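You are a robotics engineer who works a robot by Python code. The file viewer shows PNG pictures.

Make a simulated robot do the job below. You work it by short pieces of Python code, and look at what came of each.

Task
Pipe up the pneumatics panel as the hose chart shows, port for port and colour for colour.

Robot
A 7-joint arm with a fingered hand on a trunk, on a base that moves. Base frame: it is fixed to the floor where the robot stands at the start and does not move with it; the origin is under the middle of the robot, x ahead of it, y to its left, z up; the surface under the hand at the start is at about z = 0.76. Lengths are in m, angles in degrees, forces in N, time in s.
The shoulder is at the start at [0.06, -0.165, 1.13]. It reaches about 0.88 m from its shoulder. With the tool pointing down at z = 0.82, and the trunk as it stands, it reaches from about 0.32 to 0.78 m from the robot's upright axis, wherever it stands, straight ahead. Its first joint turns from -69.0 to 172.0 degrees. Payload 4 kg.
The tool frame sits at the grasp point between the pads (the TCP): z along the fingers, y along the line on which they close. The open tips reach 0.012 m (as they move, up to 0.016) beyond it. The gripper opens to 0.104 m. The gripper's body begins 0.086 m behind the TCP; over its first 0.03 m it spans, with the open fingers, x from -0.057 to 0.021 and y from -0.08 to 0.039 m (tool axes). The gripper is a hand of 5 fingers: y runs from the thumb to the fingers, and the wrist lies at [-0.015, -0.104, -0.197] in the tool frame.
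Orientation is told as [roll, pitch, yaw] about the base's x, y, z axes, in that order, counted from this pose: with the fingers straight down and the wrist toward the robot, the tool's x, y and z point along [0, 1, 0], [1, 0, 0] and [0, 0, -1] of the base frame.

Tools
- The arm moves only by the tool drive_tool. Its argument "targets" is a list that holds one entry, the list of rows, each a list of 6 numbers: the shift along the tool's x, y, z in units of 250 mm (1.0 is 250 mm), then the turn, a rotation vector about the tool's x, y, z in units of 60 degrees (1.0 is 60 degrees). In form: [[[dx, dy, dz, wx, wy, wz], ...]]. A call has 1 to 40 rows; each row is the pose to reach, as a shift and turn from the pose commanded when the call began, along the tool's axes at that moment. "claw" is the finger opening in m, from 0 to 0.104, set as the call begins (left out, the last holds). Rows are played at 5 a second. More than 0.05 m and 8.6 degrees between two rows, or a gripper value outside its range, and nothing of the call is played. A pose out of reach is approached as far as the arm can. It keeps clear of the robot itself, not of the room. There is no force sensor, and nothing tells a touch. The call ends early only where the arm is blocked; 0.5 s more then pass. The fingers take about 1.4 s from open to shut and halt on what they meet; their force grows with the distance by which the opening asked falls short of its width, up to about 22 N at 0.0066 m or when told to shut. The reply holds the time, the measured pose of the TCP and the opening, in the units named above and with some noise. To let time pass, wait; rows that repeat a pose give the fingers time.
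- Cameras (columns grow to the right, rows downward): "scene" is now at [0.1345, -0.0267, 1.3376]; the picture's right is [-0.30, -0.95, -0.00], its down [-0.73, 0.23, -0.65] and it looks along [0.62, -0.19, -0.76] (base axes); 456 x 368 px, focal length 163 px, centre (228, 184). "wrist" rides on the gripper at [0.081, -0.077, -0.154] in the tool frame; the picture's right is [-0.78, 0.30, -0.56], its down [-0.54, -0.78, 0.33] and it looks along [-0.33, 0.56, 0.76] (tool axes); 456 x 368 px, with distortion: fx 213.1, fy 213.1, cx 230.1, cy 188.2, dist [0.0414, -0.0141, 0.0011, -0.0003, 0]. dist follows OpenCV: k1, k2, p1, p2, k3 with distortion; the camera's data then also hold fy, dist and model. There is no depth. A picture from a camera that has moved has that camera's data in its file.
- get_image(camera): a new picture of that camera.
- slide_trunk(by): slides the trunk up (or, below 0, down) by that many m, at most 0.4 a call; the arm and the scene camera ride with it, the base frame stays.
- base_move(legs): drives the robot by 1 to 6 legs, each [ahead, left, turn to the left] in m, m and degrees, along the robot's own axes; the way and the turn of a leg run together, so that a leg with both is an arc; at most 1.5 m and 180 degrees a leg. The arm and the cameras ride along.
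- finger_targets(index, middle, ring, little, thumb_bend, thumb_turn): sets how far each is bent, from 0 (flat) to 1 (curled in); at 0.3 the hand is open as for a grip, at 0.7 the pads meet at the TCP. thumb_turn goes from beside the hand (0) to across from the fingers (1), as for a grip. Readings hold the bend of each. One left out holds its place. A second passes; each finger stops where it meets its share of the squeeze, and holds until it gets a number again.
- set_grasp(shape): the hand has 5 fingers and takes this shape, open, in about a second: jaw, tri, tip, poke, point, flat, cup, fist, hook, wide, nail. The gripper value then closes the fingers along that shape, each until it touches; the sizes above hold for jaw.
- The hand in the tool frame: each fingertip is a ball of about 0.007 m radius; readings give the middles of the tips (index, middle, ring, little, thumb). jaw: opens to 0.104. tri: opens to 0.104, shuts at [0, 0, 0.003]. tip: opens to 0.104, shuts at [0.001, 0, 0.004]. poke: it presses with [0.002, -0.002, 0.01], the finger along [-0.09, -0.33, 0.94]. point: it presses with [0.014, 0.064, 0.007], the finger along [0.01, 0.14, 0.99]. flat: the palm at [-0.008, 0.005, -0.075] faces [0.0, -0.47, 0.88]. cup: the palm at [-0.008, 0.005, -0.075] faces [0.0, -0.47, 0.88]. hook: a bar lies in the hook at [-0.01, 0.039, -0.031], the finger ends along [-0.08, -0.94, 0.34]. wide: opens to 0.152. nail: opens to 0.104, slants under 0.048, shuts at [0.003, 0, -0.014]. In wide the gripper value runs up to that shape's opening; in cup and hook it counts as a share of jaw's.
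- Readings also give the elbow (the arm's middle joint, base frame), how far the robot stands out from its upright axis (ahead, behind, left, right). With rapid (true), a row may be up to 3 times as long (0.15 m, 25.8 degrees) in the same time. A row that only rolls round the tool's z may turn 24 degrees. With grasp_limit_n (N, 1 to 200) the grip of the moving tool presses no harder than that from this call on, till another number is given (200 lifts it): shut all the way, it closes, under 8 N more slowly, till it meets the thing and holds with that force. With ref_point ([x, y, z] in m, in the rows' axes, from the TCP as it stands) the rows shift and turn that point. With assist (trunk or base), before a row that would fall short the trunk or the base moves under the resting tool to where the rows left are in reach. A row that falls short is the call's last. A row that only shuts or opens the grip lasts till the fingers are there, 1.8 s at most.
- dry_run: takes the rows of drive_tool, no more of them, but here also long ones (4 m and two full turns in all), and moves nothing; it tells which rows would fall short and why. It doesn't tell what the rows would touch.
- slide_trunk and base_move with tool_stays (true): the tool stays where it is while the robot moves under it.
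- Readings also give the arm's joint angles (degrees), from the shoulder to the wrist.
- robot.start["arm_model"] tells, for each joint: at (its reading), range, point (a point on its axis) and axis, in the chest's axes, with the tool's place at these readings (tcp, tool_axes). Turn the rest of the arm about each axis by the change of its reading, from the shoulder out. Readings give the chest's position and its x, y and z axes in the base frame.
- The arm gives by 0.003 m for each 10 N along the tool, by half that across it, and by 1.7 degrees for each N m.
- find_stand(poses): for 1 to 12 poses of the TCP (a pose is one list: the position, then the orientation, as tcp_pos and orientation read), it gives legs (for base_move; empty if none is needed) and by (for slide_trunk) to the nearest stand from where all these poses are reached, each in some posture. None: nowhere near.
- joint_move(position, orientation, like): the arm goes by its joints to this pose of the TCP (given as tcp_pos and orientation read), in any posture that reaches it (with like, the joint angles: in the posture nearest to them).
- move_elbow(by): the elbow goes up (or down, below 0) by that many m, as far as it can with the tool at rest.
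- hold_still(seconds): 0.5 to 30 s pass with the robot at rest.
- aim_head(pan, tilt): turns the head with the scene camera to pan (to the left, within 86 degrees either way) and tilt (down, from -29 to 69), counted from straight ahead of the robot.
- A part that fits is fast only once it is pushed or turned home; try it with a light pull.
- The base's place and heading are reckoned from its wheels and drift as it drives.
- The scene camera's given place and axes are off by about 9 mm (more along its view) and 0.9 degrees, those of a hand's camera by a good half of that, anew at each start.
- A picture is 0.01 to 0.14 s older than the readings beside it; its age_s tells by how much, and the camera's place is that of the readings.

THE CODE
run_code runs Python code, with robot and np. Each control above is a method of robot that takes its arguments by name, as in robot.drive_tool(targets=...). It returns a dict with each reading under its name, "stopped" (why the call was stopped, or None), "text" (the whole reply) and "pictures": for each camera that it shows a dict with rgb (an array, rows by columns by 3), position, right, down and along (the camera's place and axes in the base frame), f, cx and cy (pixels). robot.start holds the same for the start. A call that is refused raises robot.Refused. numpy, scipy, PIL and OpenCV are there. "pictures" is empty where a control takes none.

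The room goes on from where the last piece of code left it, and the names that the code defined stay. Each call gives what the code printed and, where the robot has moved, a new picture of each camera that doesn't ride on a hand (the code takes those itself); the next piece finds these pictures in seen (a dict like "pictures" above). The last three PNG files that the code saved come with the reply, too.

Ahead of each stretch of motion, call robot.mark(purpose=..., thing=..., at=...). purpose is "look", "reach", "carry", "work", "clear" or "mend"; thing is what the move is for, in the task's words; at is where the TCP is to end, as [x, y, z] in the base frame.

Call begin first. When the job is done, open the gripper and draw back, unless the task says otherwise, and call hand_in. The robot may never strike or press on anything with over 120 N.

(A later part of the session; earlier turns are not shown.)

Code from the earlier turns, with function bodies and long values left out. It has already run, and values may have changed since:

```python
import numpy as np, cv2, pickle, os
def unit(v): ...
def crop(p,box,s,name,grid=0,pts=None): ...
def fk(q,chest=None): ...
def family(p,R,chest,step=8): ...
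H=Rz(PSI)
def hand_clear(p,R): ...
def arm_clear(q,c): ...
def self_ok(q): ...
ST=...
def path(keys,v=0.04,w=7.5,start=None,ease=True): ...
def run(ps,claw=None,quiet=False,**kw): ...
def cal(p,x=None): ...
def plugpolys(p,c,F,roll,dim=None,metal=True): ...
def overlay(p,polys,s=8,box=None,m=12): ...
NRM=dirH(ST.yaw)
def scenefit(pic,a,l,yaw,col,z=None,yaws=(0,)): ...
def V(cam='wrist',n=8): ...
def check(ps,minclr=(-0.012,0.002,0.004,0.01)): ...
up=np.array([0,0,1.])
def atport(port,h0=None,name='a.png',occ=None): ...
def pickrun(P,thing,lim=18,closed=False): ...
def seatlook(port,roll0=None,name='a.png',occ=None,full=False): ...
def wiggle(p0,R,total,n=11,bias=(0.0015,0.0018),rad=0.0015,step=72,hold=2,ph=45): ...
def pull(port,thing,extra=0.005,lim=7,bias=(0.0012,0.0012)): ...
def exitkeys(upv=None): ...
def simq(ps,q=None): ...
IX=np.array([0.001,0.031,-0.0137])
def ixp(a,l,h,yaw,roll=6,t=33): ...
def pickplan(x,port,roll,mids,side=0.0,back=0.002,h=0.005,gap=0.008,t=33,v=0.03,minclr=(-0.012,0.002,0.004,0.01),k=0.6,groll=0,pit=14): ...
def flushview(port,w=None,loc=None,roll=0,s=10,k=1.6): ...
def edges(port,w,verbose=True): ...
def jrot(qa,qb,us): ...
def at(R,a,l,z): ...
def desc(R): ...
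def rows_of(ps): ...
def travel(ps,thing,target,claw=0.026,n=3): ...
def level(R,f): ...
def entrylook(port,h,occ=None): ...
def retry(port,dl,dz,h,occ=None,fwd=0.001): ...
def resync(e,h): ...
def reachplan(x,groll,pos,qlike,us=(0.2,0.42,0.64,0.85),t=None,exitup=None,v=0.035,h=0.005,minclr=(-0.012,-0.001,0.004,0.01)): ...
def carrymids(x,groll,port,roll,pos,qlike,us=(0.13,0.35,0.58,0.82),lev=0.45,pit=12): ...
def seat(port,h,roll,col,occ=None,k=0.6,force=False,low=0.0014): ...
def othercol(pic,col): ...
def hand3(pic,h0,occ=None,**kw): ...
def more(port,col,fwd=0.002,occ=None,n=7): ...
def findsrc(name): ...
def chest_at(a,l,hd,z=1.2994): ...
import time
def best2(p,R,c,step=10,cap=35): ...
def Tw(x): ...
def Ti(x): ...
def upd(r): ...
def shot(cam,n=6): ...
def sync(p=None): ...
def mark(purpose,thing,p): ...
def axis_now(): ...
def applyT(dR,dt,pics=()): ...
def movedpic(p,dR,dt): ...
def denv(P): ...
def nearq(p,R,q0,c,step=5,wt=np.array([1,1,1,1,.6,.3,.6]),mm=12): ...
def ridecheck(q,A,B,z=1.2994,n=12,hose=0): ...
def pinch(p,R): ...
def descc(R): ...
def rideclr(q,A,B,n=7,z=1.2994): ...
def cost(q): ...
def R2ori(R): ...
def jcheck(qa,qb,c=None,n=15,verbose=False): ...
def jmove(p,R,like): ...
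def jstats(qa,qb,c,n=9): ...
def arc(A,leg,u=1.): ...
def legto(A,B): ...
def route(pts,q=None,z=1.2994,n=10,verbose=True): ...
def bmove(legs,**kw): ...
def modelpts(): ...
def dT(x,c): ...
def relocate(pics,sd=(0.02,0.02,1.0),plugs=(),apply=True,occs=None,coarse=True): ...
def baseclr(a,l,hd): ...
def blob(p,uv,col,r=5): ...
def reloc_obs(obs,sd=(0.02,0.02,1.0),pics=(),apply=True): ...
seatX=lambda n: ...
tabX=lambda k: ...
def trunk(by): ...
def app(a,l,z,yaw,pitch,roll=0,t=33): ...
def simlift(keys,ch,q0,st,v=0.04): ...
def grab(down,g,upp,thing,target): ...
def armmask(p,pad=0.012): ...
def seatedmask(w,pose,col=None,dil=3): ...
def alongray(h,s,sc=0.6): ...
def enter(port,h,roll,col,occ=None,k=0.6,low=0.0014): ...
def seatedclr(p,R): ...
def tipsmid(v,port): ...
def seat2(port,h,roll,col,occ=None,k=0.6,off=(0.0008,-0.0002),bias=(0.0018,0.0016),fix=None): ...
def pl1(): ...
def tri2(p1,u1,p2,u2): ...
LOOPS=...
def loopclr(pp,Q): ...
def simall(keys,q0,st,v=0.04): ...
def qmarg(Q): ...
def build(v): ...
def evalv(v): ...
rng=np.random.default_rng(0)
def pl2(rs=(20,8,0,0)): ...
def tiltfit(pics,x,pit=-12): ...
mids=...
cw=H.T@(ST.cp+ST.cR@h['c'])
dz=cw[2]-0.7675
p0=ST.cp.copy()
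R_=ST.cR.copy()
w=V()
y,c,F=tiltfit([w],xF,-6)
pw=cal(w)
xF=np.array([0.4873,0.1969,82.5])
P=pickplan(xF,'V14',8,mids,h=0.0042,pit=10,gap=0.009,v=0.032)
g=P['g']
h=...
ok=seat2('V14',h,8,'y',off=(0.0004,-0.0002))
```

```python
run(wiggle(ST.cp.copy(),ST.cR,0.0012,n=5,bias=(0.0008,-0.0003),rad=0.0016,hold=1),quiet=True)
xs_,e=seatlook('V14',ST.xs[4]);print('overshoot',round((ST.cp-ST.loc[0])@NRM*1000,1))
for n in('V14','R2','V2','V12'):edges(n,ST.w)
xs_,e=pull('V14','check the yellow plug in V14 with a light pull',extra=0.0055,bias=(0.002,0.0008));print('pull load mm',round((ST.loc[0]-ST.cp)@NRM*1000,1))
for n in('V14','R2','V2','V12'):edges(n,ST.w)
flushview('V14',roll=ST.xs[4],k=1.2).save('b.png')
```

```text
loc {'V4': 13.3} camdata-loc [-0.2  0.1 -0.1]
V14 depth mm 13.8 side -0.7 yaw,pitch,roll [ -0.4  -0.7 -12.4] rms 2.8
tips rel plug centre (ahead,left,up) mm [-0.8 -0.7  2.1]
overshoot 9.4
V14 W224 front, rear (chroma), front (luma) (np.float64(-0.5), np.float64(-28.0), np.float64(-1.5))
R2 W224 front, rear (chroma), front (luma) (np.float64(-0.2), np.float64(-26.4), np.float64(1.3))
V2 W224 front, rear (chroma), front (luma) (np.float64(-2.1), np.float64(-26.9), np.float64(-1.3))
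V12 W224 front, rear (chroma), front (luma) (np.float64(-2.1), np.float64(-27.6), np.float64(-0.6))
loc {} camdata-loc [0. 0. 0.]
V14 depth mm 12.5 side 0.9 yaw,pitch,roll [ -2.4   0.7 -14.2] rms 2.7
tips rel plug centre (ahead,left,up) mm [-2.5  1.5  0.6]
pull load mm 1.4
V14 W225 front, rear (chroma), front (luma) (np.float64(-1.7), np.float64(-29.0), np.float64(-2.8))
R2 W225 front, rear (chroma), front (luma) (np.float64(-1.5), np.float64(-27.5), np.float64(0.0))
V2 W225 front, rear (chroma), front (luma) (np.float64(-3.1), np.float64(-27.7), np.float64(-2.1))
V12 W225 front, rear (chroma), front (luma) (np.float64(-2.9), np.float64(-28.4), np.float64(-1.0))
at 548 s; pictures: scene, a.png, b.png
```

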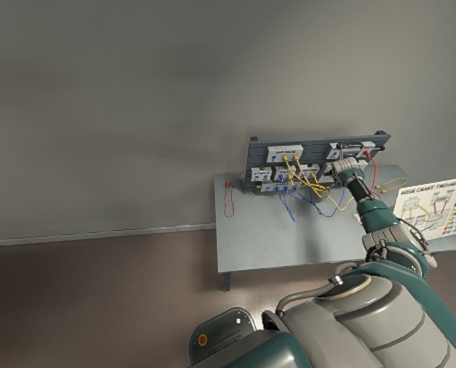

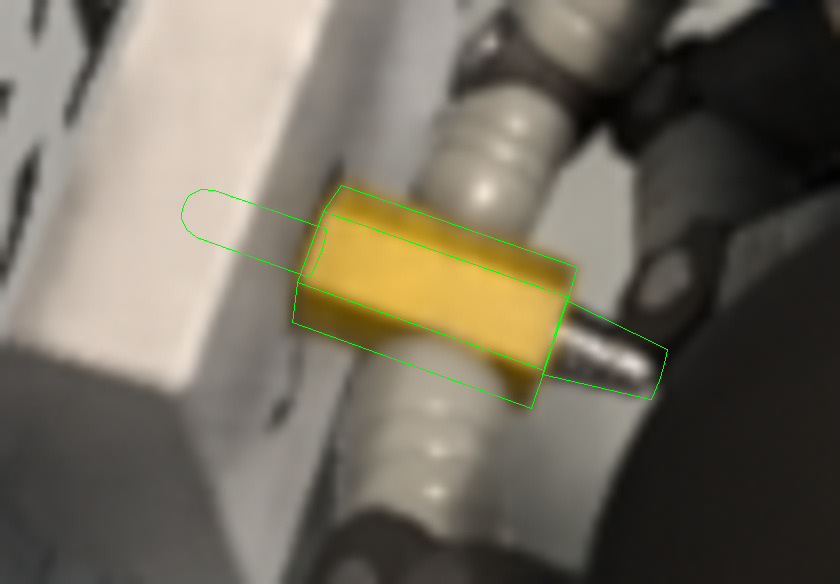

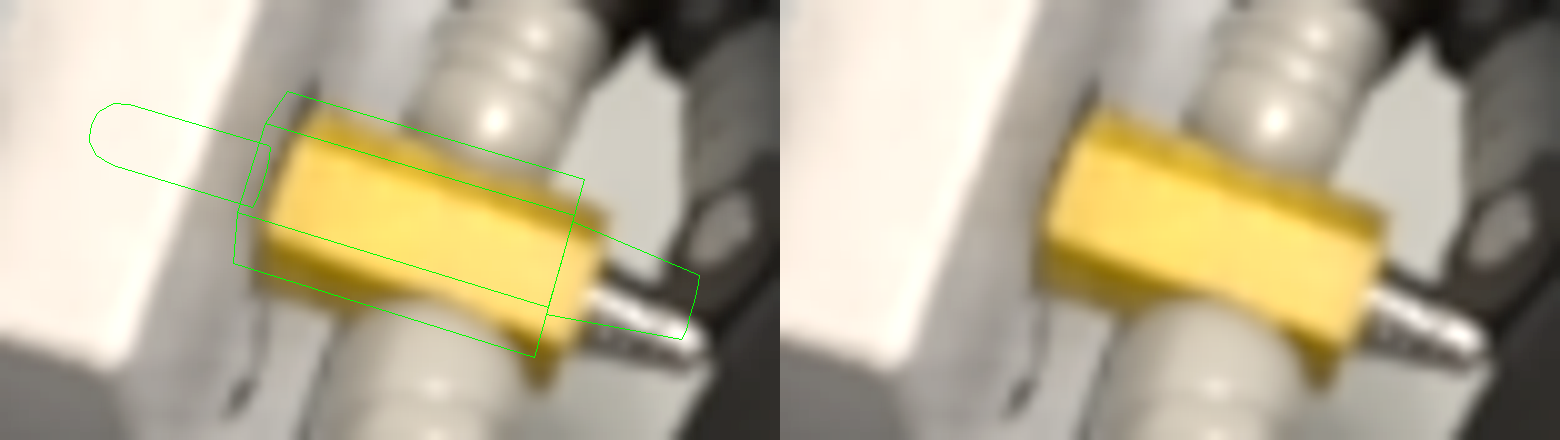

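```python
s=V('scene');ST.col='r';ra=scenefit(s,0.742,0.329,0,'r');rb=scenefit(s,0.742,0.298,0,'r')
LOOPS['Y']=[(0.60,0.075,1.05),(0.55,0.05,1.02),(0.52,0.0,0.97),(0.50,-0.06,0.93),(0.55,0.0,0.92),(0.60,0.019,0.93)]
LOOPS['Z']=[(0.60,0.028,1.05),(0.54,0.02,1.02),(0.48,-0.02,0.95),(0.47,-0.07,0.92),(0.52,-0.13,0.91),(0.60,-0.19,0.93)]
HP=0.0042
kP=[ixp(0.46,0.318,HP,8,14,28),ixp(0.385,0.265,HP,25,14,28),ixp(0.35,0.16,HP,42,14,28),ixp(0.343,0.03,HP,50,14,28),ixp(0.343,-0.10,HP,52,14,28)]
st=ixp(0.548,0.325,HP,5,14,28);pP=path(kP,v=0.026,start=st,ease=True)
pl_=np.array([0.742,0.313])
for p_,R_ in path(kP,v=0.005,start=st):
    k_=(H.T@(p_+R_@IX))[:2];d_=pl_-k_
    if np.linalg.norm(d_)>0.213:pl_=k_+unit(d_)*0.213
print('plugs end',pl_.round(3),np.degrees(np.arctan2(d_[1],d_[0])).round())
hvp=ixp(0.548,0.325,0.034,5,12,28)
def pl3():
    ks=exitkeys()+[app(0.54,-0.17,1.04,8,2,6),app(0.44,-0.03,1.07,16,4,0),app(0.43,0.16,1.02,20,4,0),app(0.50,0.31,0.90,10,0,8),hvp]
    ps=path(ks[:1],v=0.007,ease=False);ps+=path(ks[1:],v=0.042,w=8,ease=2,start=ps[-1]);return ps
ps=check(pl3(),(-0.012,-0.001,0.004,0.01));Q,mg,dq=simq(ps);print(Q[::4].round(),round(qmarg(Q)),loopclr(ps[4:],Q[4:]))
Q2,mg,dq=simq(pP,Q[-1].copy());print(Q2[::4].round(),Q2[-1].round(),round(qmarg(Q2)),loopclr(pP,Q2),np.min([hand_clear(*p_) for p_ in pP],0).round(3),np.min([arm_clear(q,ST.ch) for q in Q2],0).round(3))
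```

```text
scene fit [ 0.7375  0.329  -5.5814] rms 5.1
scene fit [  0.741    0.3017 -18.9268] rms 5.3
plugs end [0.411 0.102] 72.0
rows 26 hand [0.032 0.018 0.107 0.221] [25  0  4  0] arm [0.155 0.078 0.176 0.28 ] [25  0  0  0] margin 2.0 q [ 19.  14. -31.  80. -15. -90. 142.] elbow [0.21 0.2  0.99]
[[   7.   59.    5.   61.   26.  -55.  104.]
 [ -27.   64.   35.   87.   34.  -63.  106.]
 [ -44.   46.   53.  123.   26.  -73.  103.]
 [ -37.   50.   27.  142.    8.  -88.  121.]
 [  -3.   42.  -21.  134.  -11. -105.  131.]
 [  13.   21.  -31.  103.  -16. -101.  138.]
 [  19.   14.  -31.   80.  -15.  -90.  142.]] 3 {}
[[ 17.  13. -31.  79. -14. -86. 144.]
 [  2.  19. -34.  98. -17. -89. 145.]
 [-14.  38. -35. 113. -14. -74. 142.]
 [-30.  59. -29. 116. -13. -52. 147.]
 [-48.  73. -18. 108. -24. -32. 164.]
 [-66.  67.   5.  95. -38. -11. 171.]] [-65.  61.  12.  86. -42.   2. 169.] 0 {} [0.003 0.139 0.178 0.291] [0.127 0.229 0.219 0.353]
at 548 s; pictures: scene
```

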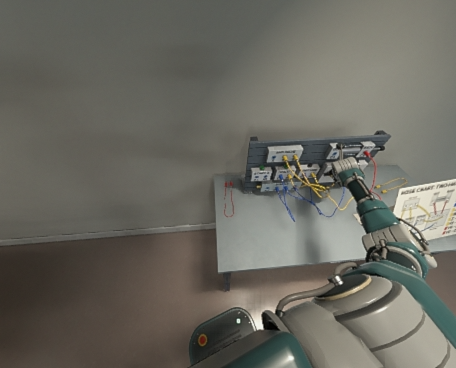

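```python
def pl3():
    ks=exitkeys()+[app(0.555,-0.17,1.05,8,3,6),app(0.535,-0.05,1.125,22,10,0),app(0.53,0.13,1.12,32,12,-4),app(0.53,0.28,0.99,26,6,0),app(0.538,0.345,0.87,14,2,8),hvp]
    ps=path(ks[:1],v=0.007,ease=False);ps+=path(ks[1:],v=0.045,w=8,ease=2,start=ps[-1]);return ps
hvp=ixp(0.548,0.325,0.034,10,12,33)
ps=check(pl3(),(-0.012,-0.001,0.004,0.01));Q,mg,dq=simq(ps);print(Q[::4].round(),round(qmarg(Q)),loopclr(ps[4:],Q[4:]),[seatedclr(*p_) for p_ in ps[3:9]])
for hs in((10,14,18,20,22),(8,6,6,8,10),(14,22,28,30,30)):
    kP=[ixp(0.44,0.32,HP,hs[0],12),ixp(0.35,0.28,HP,hs[1],12),ixp(0.32,0.17,HP,hs[2],12),ixp(0.317,0.0,HP,hs[3],12),ixp(0.317,-0.155,HP,hs[4],12)]
    st=ixp(0.548,0.325,HP,10,12);pP=path(kP,v=0.026,start=st,ease=True)
    Q2,mg,dq=simq(pP,Q[-1].copy());print(Q2[::5].round(),Q2[-1].round(),round(qmarg(Q2)),all(self_ok(q) for q in Q2),np.min([hand_clear(*p_) for p_ in pP],0).round(3),np.min([arm_clear(q,ST.ch) for q in Q2],0).round(3))
pl_=np.array([0.742,0.313])
for p_,R_ in path(kP,v=0.005,start=st):
    k_=(H.T@(p_+R_@IX))[:2];d_=pl_-k_
    if np.linalg.norm(d_)>0.213:pl_=k_+unit(d_)*0.213
print('plugs end',pl_.round(3),np.degrees(np.arctan2(d_[1],d_[0])).round())
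```

```text
rows 25 hand [0.029 0.018 0.107 0.221] [24  0  3  0] arm [0.145 0.078 0.176 0.28 ] [24  0  0  0] margin 10.0 q [ 20.  21. -41.  84. -11. -87. 149.] elbow [0.22 0.16 1.  ]
[[  7.  59.   5.  61.  26. -55. 104.]
 [-28.  64.  36.  88.  34. -63. 105.]
 [-35.  57.  49. 117.  31. -69. 103.]
 [-21.  71.  16. 133.  17. -78. 129.]
 [ 17.  48. -35. 124.  -3. -97. 132.]
 [ 20.  25. -42.  95. -11. -94. 145.]
 [ 20.  21. -41.  84. -11. -87. 149.]] 16 {} [{}, {}, {}, {}, {}, {}]
[[ 18.  20. -42.  81. -12. -83. 152.]
 [  3.  25. -46. 100. -19. -92. 159.]
 [-13.  41. -47. 114. -22. -85. 166.]
 [-33.  56. -31. 116. -21. -66. 172.]
 [-58.  58.  -3. 107. -22. -42. 172.]
 [-66.  55.  12.  90. -24. -19. 172.]] [-66.  55.  13.  89. -24. -17. 172.] 0 False [-0.001  0.14   0.157  0.301] [0.114 0.242 0.249 0.374]
[[ 18.  20. -42.  80. -12. -83. 152.]
 [  3.  23. -46.  99. -20. -93. 161.]
 [-12.  36. -44. 112. -21. -92. 169.]
 [-31.  49. -28. 115. -18. -75. 172.]
 [-52.  55.  -5. 109. -15. -53. 172.]
 [-63.  56.   9.  94. -13. -31. 172.]] [-63.  57.  10.  93. -13. -29. 172.] 0 False [-0.001  0.14   0.162  0.301] [0.114 0.242 0.264 0.374]
[[ 18.  20. -42.  81. -12. -83. 152.]
 [  2.  27. -47. 102. -19. -88. 157.]
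 [-13.  45. -49. 116. -23. -79. 163.]
 [-35.  62. -33. 115. -25. -59. 172.]
 [-62.  59.  -0. 105. -29. -34. 172.]
 [-66.  53.  15.  87. -32. -10. 172.]] [-65.  53.  15.  85. -33.  -8. 172.] 0 False [-0.001  0.14   0.153  0.301] [0.114 0.242 0.237 0.374]
plugs end [0.368 0.052] 76.0
at 548 s; pictures: scene
```

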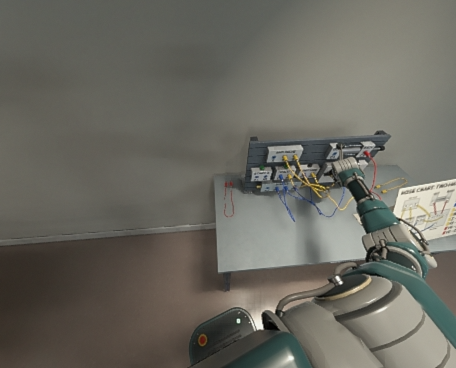

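```python
for nm,g_ in(('start10',ixp(0.548,0.325,HP,10,12)),('start40',ixp(0.548,0.325,HP,40,12)),('mid30',ixp(0.32,0.17,HP,30,12)),('mid70',ixp(0.32,0.17,HP,70,12)),('end20',ixp(0.317,-0.155,HP,20,12)),('end50',ixp(0.317,-0.155,HP,50,12))):
    F=sorted([q for q in family(*g_,ST.ch,15) if q[5]<0 and q[3]>15 and -10<q[1]<90],key=lambda q:q[1]);print(nm)
    for q in F[:7]:print('   ',q.round(),(H.T@fk(q,ST.ch)[2][3]).round(2),self_ok(q))
```

```text
start10
    [  9.  -8.  -1.  78. -42. -67. 123.] [0.12 0.29 0.97] False
    [ 10.   1. -13.  78. -34. -73. 131.] [0.14 0.25 0.97] False
    [ 13.  10. -25.  78. -24. -78. 140.] [0.17 0.21 0.97] True
    [ 18.  18. -38.  78. -15. -81. 149.] [0.21 0.17 0.99] True
    [  72.   21. -134.   78.   44.  -67. -156.] [0.39 0.21 1.19] True
    [ 25.  24. -53.  78.  -4. -83. 158.] [0.24 0.15 1.02] True
    [  64.   27. -119.   78.   35.  -73. -164.] [0.37 0.18 1.15] True
start40
    [  1.  -2.   2.  88. -19. -53.  85.] [0.09 0.25 0.96] False
    [  1.   8.  -9.  88. -16. -57.  98.] [0.11 0.19 0.96] True
    [  4.  18. -20.  88. -12. -59. 110.] [0.14 0.15 0.97] True
    [  9.  27. -33.  88.  -7. -61. 122.] [0.17 0.11 1.  ] True
    [  75.   30. -140.   88.   19.  -54. -164.] [0.39 0.16 1.2 ] True
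    [ 17.  34. -48.  88.  -3. -62. 134.] [0.21 0.08 1.02] True
    [ 27.  40. -66.  88.   2. -62. 147.] [0.26 0.07 1.06] True
mid30
    [-41.  -2.  11. 117. -15. -42.  92.] [-0.13  0.17  1.03] False
    [-43.  10.   3. 117. -21. -46. 110.] [-0.12  0.1   1.04] True
    [-42.  22.  -5. 117. -25. -51. 126.] [-0.08  0.04  1.05] True
    [-40.  34. -15. 117. -26. -56. 141.] [-0.03 -0.01  1.07] True
    [-34.  46. -27. 117. -26. -62. 154.] [ 0.03 -0.04  1.09] True
    [-22.  56. -45. 117. -24. -68. 168.] [ 0.09 -0.06  1.11] True
    [  48.   57. -132.  117.  -12.  -81. -154.] [0.28 0.   1.16] True
mid70
    [ 58.  -5. 147. 112. -10. -95. -94.] [0.33 0.33 1.11] True
    [-38.  -1.  30. 112.  46. -48.  10.] [-0.12  0.16  1.02] False
    [-43.  10.  21. 112.  44. -39.  23.] [-0.12  0.1   1.04] True
    [-47.  21.  13. 112.  38. -31.  40.] [-0.1   0.04  1.07] True
    [-49.  33.   5. 112.  25. -24.  63.] [-0.07 -0.02  1.1 ] True
    [-49.  45.  -3. 112.   3. -21.  96.] [-0.02 -0.06  1.13] True
    [-46.  57. -15. 112. -21. -23. 130.] [ 0.04 -0.08  1.15] True
end20
    [  3.   0.  92.  89.  28. -65.   2.] [0.09 0.21 0.96] True
    [ -7.   1.  81.  89.  34. -59.  13.] [0.04 0.19 0.96] True
    [ 13.   1. 103.  89.  22. -69.  -8.] [0.14 0.22 0.97] True
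    [-17.   3.  71.  89.  38. -53.  23.] [-0.01  0.16  0.97] True
    [ 23.   5. 114.  89.  15. -73. -19.] [0.2  0.22 0.98] True
    [-27.   7.  61.  89.  41. -46.  34.] [-0.05  0.12  0.99] True
    [ 32.  10. 123.  89.   8. -75. -30.] [0.25 0.21 1.01] True
end50
    [ -9.  13.  85.  75.  47. -76. -20.] [0.05 0.12 0.97] True
    [  0.  13.  96.  75.  37. -82. -27.] [0.1  0.13 0.97] True
    [-17.  14.  75.  75.  57. -69. -14.] [0.01 0.1  0.99] True
    [  9.  14. 106.  75.  26. -87. -35.] [0.14 0.14 0.98] True
    [-26.  17.  65.  75.  67. -61.  -9.] [-0.02  0.07  1.01] True
    [ 18.  17. 115.  75.  14. -91. -44.] [0.19 0.14 0.99] True
    [-34.  21.  56.  75.  77. -52.  -6.] [-0.05  0.04  1.04] True
at 548 s; pictures: none, as the robot has not moved
```

```python
def build(v):
    hv=ixp(0.548,0.325,0.034,v[12],10)
    ks=exitkeys()+[app(0.555,-0.17,1.05,v[0],v[1],v[2]),app(0.535,-0.05,1.125,v[3],v[4],v[5]),app(0.535,0.13,1.12,v[6],v[7],v[8]),app(0.53,0.28,0.99,v[9],v[10],v[11]),app(0.53,0.345,0.87,(v[9]+v[12]*2)/3,v[10]/3,(v[11]+20)/3),hv]
    ps=path(ks[:1],v=0.007,ease=False);ps+=path(ks[1:],v=0.045,w=8,ease=2,start=ps[-1])
    kP=[ixp(0.44,0.32,HP,v[12]*0.67+v[13]*0.33,10),ixp(0.35,0.28,HP,v[12]*0.33+v[13]*0.67,10),ixp(0.32,0.17,HP,v[13],10),ixp(0.317,0.0,HP,(v[13]+v[14])/2,10),ixp(0.317,-0.155,HP,v[14],10)]
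    return ps,path(kP,v=0.026,start=ixp(0.548,0.325,HP,v[12],10),ease=True)
def evalv(v):
    ps,pP=build(v);Q,m1,d1=simq(ps);Q2,m2,d2=simq(pP,Q[-1].copy())
    return min(qmarg(Q),qmarg(Q2),m1+3,m2+3,20)-0.25*max(0,max(d1,d2)-12)-0.15*len(ps)-5*np.mean([not self_ok(q) for q in Q2]),Q,Q2
v=np.array([8,5,0,22,16,-12,40,20,-16,45,10,-6,42,50,50.]);best=evalv(v);t0=time.time();print(best[0])
while time.time()-t0<30:
    u=v+rng.normal(0,4,len(v))*(rng.random(len(v))<0.35);u[[1,4,7,10]]=np.clip(u[[1,4,7,10]],0,30);r_=evalv(u)
    if r_[0]>best[0]:best=r_;v=u
print(best[0],v.round());print(best[1][::4].round());print(best[2][::4].round(),[self_ok(q) for q in best[2][::4]])
ps,pP=build(v);check(ps,(-0.012,-0.001,0.004,0.01));print(loopclr(ps[4:],best[1][4:]),loopclr(pP,best[2]),np.min([hand_clear(*p_) for p_ in pP],0).round(3),np.min([arm_clear(q,ST.ch) for q in best[2]],0).round(3))
```

```text
-4.7173542918124305
15.093365296256028 [ 13.   2.  26.  41.  30. -24.  36.  13. -21.  54.  11.   1.  77.  45.   5.]
[[  7.  59.   5.  61.  26. -55. 104.]
 [-22.  66.  34.  77.  50. -63.  95.]
 [-29.  53.  54.  96.  52. -59.  80.]
 [-27.  36.  50. 110.  31. -32.  75.]
 [ -7.  22.  27. 132.  -5. -65.  75.]
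 [ -3.  16.  10. 129.  -2. -72.  74.]
 [ -1.  17.  -2. 108.  13. -58.  64.]
 [  0.  23.  -8.  92.  26. -49.  52.]]
[[ -2.  22.  -8.  89.  24. -44.  52.]
 [-20.  10.  -3. 106.   3. -45.  64.]
 [-37.   1.   4. 115.  -7. -39.  71.]
 [-44.   4.  13. 116.  -0. -34.  76.]
 [-45.   7.  24. 112.   6. -33.  81.]
 [-44.  11.  33. 105.  11. -35.  86.]
 [-39.  15.  40.  95.  14. -37.  90.]] [np.True_, np.True_, np.True_, np.True_, np.True_, np.True_, np.True_]
rows 30 hand [0.029 0.018 0.1   0.221] [29  0  4  0] arm [0.141 0.078 0.176 0.28 ] [29  0  0  0] margin 10.0 q [  0.  23.  -8.  92.  26. -49.  52.] elbow [0.13 0.1  0.99]
{} {} [-0.001  0.123  0.164  0.284] [0.111 0.176 0.274 0.379]
at 548 s; pictures: scene
```

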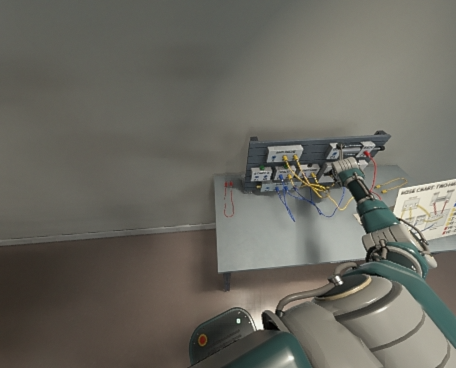

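```python
import inspect
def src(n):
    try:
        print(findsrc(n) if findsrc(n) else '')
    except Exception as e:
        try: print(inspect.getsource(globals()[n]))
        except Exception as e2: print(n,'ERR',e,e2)
for n in ['release','exitkeys','build','ixp','path','plan','check','run','simall','qmarg','loopclr','seatedclr','app','mark','sync']:
    print('#####',n); src(n)
print(v)
print(vars(ST).keys() if hasattr(ST,'__dict__') else ST)
```

```text
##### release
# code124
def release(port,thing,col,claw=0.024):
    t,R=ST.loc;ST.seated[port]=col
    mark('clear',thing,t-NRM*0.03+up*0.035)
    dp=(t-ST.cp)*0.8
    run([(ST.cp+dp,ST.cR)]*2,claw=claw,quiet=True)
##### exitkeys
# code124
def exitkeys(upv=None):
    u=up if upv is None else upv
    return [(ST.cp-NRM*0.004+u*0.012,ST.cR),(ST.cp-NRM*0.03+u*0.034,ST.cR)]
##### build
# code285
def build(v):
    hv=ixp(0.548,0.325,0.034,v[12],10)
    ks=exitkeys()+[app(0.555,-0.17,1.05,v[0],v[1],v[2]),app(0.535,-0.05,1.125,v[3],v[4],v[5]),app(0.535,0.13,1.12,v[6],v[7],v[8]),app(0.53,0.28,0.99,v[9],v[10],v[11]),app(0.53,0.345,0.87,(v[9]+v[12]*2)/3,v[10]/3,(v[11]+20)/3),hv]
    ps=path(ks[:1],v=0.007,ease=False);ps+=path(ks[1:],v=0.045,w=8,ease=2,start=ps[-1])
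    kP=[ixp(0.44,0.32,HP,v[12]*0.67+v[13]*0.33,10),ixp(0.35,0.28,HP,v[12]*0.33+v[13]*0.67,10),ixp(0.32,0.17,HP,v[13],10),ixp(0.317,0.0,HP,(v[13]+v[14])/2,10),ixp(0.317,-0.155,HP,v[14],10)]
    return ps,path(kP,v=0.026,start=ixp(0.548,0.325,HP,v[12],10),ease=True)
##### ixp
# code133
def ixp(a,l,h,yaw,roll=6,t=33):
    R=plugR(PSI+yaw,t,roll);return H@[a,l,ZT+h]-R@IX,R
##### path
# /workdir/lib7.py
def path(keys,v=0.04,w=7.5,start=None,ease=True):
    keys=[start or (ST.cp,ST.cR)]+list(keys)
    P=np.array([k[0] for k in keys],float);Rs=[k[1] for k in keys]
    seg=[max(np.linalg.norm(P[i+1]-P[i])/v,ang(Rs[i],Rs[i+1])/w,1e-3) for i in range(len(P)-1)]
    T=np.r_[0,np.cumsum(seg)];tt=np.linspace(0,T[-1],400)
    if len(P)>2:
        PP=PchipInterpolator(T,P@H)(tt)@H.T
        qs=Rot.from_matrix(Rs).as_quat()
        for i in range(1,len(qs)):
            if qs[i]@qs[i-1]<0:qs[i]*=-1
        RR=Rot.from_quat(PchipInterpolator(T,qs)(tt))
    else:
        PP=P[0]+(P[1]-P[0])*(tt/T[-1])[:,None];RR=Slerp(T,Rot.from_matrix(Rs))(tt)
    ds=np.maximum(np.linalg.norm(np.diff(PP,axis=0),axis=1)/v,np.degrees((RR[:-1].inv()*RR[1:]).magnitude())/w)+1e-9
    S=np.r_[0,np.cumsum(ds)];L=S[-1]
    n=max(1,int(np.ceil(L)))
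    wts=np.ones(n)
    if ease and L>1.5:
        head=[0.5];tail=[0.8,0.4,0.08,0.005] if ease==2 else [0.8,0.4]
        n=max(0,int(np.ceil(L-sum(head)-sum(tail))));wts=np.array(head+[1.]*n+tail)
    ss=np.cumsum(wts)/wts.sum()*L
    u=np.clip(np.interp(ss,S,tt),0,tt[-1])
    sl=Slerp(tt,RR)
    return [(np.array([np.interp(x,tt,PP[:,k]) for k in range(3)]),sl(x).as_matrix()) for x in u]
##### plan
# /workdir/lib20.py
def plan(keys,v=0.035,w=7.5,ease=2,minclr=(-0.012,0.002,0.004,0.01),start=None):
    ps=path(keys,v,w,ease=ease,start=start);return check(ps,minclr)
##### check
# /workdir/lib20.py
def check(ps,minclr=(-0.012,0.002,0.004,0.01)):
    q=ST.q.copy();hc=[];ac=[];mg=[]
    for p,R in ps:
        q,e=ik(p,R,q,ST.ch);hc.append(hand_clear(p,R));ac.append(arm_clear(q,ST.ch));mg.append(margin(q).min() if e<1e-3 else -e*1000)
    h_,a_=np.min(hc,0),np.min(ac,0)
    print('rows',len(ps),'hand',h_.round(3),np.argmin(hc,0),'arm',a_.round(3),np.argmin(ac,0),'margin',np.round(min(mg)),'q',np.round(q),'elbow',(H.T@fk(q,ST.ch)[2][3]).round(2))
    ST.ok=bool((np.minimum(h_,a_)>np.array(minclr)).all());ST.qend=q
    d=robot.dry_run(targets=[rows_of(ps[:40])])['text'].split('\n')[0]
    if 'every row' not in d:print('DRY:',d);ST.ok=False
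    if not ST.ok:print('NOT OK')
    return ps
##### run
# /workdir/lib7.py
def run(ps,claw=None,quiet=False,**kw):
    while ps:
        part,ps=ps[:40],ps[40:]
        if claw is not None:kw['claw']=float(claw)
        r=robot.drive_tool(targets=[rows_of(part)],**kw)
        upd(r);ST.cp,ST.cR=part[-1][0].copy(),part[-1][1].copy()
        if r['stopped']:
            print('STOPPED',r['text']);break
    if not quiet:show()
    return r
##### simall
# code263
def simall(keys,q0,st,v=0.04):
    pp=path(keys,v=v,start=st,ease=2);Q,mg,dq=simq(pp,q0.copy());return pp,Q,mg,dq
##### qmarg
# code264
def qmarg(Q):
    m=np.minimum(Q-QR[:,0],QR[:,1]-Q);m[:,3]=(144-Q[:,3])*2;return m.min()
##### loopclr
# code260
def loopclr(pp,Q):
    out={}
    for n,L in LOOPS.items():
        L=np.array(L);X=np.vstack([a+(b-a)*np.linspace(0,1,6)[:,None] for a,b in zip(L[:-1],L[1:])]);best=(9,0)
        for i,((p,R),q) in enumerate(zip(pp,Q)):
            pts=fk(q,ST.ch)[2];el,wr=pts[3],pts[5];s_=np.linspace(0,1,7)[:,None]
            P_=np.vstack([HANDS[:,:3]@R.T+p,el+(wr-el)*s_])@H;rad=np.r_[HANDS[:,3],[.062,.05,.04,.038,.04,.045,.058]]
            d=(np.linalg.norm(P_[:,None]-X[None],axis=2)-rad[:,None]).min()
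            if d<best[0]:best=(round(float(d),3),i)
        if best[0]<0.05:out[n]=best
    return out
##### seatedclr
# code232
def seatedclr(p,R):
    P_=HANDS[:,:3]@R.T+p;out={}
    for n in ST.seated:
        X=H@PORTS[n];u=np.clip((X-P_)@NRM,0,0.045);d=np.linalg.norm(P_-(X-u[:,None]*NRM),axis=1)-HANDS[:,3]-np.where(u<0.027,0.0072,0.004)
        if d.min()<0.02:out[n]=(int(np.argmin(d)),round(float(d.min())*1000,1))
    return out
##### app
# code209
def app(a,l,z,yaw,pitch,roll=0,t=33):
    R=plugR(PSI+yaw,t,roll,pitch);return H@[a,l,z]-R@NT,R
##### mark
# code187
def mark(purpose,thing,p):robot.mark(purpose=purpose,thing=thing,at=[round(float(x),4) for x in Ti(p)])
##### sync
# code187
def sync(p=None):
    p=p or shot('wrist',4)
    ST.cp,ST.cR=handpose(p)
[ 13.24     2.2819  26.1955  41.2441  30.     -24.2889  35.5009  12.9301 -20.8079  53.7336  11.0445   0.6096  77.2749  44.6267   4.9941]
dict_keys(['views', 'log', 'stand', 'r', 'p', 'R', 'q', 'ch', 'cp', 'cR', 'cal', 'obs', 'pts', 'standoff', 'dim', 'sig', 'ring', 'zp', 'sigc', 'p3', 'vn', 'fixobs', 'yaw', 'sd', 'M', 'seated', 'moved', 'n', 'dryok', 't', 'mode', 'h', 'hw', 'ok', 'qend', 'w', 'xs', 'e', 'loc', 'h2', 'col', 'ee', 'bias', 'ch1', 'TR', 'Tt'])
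at 548 s; pictures: none, as the robot has not moved
```

```python
for n in ['pinch','descc','simlift','grab','seat2','enter','retry','resync','drive','more','pull','atport','edges','hoverfit','freefit','scenefit','plugclr','npose2','apr','at','carrymids','pickplan','pickrun','plugR','thp','shot','show','V','tdown','topdown','crop','reachplan','travel']:
    print('#####',n); src(n)
```

```text
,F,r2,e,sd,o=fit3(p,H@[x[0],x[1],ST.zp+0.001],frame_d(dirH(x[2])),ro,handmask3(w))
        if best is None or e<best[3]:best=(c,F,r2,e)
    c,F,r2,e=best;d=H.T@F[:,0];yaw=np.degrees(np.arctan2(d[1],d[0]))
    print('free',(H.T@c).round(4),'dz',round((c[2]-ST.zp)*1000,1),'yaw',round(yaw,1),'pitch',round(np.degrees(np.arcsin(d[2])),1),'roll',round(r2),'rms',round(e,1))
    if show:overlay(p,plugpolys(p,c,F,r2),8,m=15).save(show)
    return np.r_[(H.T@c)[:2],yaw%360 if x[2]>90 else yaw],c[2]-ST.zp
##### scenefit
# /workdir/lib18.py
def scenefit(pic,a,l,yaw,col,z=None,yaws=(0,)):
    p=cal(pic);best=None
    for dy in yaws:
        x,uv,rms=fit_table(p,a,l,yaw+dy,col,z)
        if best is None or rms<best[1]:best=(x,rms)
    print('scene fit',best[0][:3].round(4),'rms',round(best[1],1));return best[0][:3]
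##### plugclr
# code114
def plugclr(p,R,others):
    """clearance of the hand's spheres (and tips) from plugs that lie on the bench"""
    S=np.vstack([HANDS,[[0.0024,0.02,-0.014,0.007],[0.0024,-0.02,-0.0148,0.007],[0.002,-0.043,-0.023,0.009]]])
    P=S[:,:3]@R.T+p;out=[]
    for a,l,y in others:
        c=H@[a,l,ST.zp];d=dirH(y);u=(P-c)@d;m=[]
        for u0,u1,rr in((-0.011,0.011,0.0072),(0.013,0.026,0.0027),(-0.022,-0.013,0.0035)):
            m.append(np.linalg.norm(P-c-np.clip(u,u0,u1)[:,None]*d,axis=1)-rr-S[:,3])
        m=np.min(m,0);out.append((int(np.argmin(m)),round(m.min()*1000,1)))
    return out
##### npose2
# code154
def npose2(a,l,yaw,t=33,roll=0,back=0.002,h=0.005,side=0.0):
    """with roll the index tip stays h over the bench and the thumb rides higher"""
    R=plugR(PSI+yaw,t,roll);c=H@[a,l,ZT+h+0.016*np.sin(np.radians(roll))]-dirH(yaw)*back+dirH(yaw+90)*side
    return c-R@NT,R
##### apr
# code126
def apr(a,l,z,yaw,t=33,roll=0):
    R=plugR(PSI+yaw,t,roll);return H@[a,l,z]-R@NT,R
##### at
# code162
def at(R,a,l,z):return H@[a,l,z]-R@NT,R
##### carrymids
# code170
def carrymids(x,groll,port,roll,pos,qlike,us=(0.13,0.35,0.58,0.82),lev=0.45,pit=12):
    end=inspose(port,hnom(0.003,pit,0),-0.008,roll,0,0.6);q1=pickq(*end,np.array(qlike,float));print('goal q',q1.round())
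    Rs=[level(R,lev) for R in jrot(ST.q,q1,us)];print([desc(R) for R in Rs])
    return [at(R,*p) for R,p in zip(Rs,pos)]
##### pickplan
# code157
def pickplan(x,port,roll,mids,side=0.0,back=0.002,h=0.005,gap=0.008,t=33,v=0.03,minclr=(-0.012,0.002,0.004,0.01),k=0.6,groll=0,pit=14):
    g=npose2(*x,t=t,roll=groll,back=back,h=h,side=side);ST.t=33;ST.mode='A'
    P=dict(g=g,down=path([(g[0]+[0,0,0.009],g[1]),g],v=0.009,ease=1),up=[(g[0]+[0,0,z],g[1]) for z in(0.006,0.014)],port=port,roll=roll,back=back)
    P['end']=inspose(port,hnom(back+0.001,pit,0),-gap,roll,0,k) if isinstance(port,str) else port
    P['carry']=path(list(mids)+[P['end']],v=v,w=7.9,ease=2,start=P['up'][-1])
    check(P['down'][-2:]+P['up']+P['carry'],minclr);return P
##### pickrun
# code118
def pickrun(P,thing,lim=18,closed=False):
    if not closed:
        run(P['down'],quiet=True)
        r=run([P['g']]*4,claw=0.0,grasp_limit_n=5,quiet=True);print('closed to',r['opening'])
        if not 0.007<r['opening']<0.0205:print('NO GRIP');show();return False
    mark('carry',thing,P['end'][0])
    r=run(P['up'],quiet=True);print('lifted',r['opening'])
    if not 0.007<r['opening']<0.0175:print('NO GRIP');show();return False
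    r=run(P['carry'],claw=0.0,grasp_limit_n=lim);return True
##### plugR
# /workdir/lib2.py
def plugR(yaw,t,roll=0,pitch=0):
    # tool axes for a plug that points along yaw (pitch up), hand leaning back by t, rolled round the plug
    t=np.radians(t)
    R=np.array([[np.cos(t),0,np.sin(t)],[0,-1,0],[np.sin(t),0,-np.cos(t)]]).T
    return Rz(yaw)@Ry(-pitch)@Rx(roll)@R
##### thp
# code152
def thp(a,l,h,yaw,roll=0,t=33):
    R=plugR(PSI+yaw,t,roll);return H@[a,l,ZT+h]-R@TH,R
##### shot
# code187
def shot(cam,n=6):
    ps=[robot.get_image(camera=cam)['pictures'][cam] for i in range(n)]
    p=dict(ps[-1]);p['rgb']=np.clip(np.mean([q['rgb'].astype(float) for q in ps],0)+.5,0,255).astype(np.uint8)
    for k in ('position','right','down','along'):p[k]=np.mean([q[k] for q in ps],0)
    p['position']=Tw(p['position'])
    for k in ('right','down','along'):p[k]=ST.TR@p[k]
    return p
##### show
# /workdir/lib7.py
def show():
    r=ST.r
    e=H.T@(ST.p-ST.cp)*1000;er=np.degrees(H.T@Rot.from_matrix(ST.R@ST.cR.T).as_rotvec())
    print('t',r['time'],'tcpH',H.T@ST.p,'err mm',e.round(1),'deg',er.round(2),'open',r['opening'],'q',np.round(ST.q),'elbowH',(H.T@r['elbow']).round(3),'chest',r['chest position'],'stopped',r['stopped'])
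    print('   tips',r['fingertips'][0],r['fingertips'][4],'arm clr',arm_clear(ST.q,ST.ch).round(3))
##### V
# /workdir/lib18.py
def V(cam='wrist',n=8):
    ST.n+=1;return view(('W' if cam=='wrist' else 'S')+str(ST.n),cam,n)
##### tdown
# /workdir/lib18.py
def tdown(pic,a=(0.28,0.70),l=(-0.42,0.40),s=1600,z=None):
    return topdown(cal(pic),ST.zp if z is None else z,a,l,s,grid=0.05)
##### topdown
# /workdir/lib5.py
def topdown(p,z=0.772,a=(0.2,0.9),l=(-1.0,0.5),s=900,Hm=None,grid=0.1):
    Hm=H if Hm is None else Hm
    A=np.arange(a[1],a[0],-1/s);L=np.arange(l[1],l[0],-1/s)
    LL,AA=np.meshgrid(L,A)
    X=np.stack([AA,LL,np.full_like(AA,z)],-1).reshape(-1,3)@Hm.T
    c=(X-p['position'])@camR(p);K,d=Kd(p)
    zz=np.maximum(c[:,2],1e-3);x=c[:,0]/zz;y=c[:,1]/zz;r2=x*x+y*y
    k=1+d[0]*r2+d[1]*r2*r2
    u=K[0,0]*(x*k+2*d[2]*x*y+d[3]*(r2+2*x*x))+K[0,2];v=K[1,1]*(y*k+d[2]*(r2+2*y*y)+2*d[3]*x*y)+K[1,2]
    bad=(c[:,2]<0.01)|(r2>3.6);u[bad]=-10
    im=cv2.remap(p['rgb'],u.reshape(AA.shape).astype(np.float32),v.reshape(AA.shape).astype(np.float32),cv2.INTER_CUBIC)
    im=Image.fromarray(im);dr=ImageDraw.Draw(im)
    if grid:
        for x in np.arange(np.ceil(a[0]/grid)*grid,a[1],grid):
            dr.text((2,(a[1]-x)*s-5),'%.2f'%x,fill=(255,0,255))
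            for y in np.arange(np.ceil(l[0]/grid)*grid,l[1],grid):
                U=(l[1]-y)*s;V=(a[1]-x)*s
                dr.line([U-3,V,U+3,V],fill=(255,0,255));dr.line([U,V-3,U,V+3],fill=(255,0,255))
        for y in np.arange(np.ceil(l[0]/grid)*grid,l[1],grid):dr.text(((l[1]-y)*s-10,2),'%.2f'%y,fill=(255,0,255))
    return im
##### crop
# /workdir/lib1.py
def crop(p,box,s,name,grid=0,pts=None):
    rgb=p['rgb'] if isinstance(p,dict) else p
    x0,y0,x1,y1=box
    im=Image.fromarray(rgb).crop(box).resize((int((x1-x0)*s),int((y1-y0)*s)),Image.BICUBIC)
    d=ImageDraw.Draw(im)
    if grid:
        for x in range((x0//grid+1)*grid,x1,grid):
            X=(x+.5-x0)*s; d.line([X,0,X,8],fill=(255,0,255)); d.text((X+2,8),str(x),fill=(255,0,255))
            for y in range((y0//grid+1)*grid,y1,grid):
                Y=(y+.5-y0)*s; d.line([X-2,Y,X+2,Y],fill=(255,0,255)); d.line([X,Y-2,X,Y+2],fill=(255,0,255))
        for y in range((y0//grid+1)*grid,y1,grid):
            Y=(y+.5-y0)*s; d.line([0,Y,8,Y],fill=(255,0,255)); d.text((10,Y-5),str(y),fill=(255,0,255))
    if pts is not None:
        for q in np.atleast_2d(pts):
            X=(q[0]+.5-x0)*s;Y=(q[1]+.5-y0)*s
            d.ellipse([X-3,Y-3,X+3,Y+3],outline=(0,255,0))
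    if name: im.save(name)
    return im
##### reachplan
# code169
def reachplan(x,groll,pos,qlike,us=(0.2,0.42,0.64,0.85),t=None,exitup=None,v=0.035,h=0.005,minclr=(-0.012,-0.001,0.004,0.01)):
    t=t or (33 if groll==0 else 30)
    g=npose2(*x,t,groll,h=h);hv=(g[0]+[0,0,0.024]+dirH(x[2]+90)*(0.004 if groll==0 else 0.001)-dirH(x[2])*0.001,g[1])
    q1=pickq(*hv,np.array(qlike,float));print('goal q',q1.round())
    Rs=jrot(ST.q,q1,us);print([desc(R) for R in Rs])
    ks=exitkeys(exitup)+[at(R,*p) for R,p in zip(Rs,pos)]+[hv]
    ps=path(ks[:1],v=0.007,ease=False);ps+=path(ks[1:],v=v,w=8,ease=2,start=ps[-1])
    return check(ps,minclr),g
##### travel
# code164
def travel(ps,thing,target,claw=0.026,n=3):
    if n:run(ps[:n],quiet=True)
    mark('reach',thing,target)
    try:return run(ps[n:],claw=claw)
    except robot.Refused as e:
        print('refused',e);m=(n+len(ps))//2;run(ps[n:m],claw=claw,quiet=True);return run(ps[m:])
at 548 s; pictures: none, as the robot has not moved
```

```python
for n in ['pinch','descc','simlift','grab','seat2','enter','retry','resync']:
    print('#####',n); src(n)
```

```text
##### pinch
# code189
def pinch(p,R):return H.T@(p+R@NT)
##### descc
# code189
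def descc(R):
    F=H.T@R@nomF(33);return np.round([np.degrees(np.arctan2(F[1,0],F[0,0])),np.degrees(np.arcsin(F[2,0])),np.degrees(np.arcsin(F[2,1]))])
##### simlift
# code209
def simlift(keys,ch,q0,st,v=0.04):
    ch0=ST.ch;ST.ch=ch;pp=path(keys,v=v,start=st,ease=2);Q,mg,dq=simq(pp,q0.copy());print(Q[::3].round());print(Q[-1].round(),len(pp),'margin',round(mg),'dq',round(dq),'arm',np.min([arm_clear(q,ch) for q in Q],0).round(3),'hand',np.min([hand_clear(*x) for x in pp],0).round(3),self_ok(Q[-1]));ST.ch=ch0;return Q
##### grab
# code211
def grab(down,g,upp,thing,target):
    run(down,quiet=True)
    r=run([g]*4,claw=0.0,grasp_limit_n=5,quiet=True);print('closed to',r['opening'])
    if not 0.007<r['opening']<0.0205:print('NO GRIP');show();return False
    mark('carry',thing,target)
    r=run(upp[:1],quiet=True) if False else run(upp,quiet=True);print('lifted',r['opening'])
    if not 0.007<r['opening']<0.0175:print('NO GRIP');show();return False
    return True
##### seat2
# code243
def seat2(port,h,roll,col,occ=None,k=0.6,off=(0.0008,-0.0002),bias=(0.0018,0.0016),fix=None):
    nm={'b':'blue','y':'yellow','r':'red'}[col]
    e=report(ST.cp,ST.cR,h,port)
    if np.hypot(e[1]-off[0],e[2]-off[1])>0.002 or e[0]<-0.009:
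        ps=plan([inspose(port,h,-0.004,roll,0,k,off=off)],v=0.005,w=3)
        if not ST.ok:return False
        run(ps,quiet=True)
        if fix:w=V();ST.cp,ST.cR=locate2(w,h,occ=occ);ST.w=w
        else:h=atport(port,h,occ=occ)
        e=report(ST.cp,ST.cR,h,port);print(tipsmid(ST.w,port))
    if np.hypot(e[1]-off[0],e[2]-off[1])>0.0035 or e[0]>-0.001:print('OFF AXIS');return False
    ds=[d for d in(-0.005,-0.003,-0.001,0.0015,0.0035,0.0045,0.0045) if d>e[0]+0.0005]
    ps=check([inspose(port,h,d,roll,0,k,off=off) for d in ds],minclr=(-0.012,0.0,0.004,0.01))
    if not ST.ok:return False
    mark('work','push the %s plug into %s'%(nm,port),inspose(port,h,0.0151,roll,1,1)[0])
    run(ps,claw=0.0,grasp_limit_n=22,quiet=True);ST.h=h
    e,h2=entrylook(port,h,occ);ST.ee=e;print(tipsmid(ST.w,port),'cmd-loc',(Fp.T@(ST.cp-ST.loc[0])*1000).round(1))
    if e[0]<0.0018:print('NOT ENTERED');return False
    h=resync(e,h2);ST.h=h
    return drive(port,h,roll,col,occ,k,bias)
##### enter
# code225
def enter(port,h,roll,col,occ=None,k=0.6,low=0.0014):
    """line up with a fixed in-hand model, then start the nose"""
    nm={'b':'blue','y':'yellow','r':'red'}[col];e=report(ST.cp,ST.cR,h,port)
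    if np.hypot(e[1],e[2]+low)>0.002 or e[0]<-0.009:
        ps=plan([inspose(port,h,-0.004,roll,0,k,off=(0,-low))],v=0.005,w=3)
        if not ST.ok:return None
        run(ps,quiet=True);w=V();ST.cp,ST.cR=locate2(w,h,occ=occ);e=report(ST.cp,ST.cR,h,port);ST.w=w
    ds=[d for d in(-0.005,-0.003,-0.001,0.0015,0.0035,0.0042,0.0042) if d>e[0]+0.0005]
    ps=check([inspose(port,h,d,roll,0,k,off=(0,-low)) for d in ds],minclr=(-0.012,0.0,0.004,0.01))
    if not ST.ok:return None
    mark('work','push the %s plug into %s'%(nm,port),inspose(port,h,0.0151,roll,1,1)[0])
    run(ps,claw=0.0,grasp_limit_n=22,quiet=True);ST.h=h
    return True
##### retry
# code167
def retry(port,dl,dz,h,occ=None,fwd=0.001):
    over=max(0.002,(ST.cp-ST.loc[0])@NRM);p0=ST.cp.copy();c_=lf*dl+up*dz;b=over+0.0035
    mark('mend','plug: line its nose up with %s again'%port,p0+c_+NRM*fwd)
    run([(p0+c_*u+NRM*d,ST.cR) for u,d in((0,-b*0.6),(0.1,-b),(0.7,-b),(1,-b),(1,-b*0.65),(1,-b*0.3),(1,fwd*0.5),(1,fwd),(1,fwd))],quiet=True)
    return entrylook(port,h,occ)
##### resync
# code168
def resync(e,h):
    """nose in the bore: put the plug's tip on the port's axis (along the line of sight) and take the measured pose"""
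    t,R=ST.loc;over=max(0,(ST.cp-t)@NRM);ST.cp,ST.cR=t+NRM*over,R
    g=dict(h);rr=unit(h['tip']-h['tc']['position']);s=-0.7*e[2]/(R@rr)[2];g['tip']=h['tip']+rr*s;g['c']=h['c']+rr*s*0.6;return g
at 548 s; pictures: none, as the robot has not moved
```

```python
for n in ['drive','more','pull','atport','edges','hoverfit','freefit']:
    print('#####',n); src(n)
```

```text
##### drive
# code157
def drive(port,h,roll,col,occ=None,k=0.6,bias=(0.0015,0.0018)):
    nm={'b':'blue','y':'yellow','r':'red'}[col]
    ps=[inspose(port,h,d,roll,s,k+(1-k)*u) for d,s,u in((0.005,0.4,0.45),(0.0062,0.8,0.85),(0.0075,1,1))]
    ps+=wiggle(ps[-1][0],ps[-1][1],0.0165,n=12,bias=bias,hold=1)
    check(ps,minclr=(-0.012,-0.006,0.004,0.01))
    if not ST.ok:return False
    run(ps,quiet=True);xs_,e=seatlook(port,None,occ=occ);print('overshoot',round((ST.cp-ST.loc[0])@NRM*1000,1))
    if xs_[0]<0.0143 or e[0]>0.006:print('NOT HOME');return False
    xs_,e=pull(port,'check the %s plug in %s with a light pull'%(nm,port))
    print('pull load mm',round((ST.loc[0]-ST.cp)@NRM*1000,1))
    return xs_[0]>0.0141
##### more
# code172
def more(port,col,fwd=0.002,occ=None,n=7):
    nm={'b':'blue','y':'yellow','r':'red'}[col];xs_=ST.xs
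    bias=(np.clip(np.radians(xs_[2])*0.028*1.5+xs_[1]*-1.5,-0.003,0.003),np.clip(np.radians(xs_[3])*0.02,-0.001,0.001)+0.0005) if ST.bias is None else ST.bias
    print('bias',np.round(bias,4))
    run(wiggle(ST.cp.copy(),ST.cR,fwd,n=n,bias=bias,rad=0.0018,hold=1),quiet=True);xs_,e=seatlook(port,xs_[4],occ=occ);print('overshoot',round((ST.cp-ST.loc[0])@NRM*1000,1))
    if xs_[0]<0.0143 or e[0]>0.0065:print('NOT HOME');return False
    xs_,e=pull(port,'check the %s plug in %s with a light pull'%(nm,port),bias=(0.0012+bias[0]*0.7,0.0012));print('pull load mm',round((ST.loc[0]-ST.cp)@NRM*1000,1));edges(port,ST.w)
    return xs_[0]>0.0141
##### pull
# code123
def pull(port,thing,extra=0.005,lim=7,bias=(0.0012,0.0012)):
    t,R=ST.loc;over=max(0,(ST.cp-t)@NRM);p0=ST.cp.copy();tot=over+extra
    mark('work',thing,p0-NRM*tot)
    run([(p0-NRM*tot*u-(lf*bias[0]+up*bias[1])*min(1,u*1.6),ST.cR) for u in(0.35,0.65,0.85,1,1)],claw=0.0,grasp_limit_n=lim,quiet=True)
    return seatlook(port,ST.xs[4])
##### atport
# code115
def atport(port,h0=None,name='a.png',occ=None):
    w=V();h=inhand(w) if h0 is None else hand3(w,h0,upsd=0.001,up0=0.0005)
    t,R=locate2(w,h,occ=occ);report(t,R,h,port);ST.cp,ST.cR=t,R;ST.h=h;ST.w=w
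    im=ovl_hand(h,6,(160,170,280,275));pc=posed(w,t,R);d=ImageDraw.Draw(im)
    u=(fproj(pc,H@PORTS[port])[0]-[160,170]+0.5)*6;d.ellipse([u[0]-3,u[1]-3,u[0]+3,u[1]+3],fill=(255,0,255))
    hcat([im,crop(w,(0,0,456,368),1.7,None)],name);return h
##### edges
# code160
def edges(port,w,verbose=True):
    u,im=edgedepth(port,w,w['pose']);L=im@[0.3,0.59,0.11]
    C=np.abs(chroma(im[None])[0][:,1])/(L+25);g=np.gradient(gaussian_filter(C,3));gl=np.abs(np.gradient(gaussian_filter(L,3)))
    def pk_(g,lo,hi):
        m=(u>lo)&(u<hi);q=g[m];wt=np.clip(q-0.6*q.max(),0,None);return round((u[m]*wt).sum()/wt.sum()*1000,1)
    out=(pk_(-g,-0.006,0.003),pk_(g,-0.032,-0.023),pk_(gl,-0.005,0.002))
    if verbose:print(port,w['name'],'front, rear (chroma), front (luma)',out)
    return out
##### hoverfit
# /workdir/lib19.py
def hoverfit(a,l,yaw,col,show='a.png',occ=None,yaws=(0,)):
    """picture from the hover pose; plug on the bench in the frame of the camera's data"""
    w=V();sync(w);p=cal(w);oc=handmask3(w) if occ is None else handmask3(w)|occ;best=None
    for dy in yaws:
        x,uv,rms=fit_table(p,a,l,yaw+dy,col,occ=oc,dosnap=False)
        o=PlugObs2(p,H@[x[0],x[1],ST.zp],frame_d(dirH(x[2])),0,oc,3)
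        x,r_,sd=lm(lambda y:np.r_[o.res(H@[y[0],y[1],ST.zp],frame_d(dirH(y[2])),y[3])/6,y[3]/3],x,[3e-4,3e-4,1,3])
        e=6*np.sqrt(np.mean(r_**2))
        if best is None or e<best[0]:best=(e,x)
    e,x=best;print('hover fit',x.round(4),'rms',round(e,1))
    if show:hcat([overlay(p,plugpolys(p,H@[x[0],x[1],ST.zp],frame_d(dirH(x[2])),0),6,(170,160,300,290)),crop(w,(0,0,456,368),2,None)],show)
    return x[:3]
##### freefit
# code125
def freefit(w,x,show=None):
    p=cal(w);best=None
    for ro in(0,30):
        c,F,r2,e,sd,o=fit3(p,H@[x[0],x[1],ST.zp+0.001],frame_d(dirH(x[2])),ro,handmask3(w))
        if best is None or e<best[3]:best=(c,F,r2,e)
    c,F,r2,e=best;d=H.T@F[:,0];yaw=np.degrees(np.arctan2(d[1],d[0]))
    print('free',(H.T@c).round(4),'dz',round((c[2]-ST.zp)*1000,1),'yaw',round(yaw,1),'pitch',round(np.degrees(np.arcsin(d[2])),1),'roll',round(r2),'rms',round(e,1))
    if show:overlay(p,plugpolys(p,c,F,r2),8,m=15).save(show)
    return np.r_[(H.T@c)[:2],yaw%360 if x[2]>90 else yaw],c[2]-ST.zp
at 548 s; pictures: none, as the robot has not moved
```

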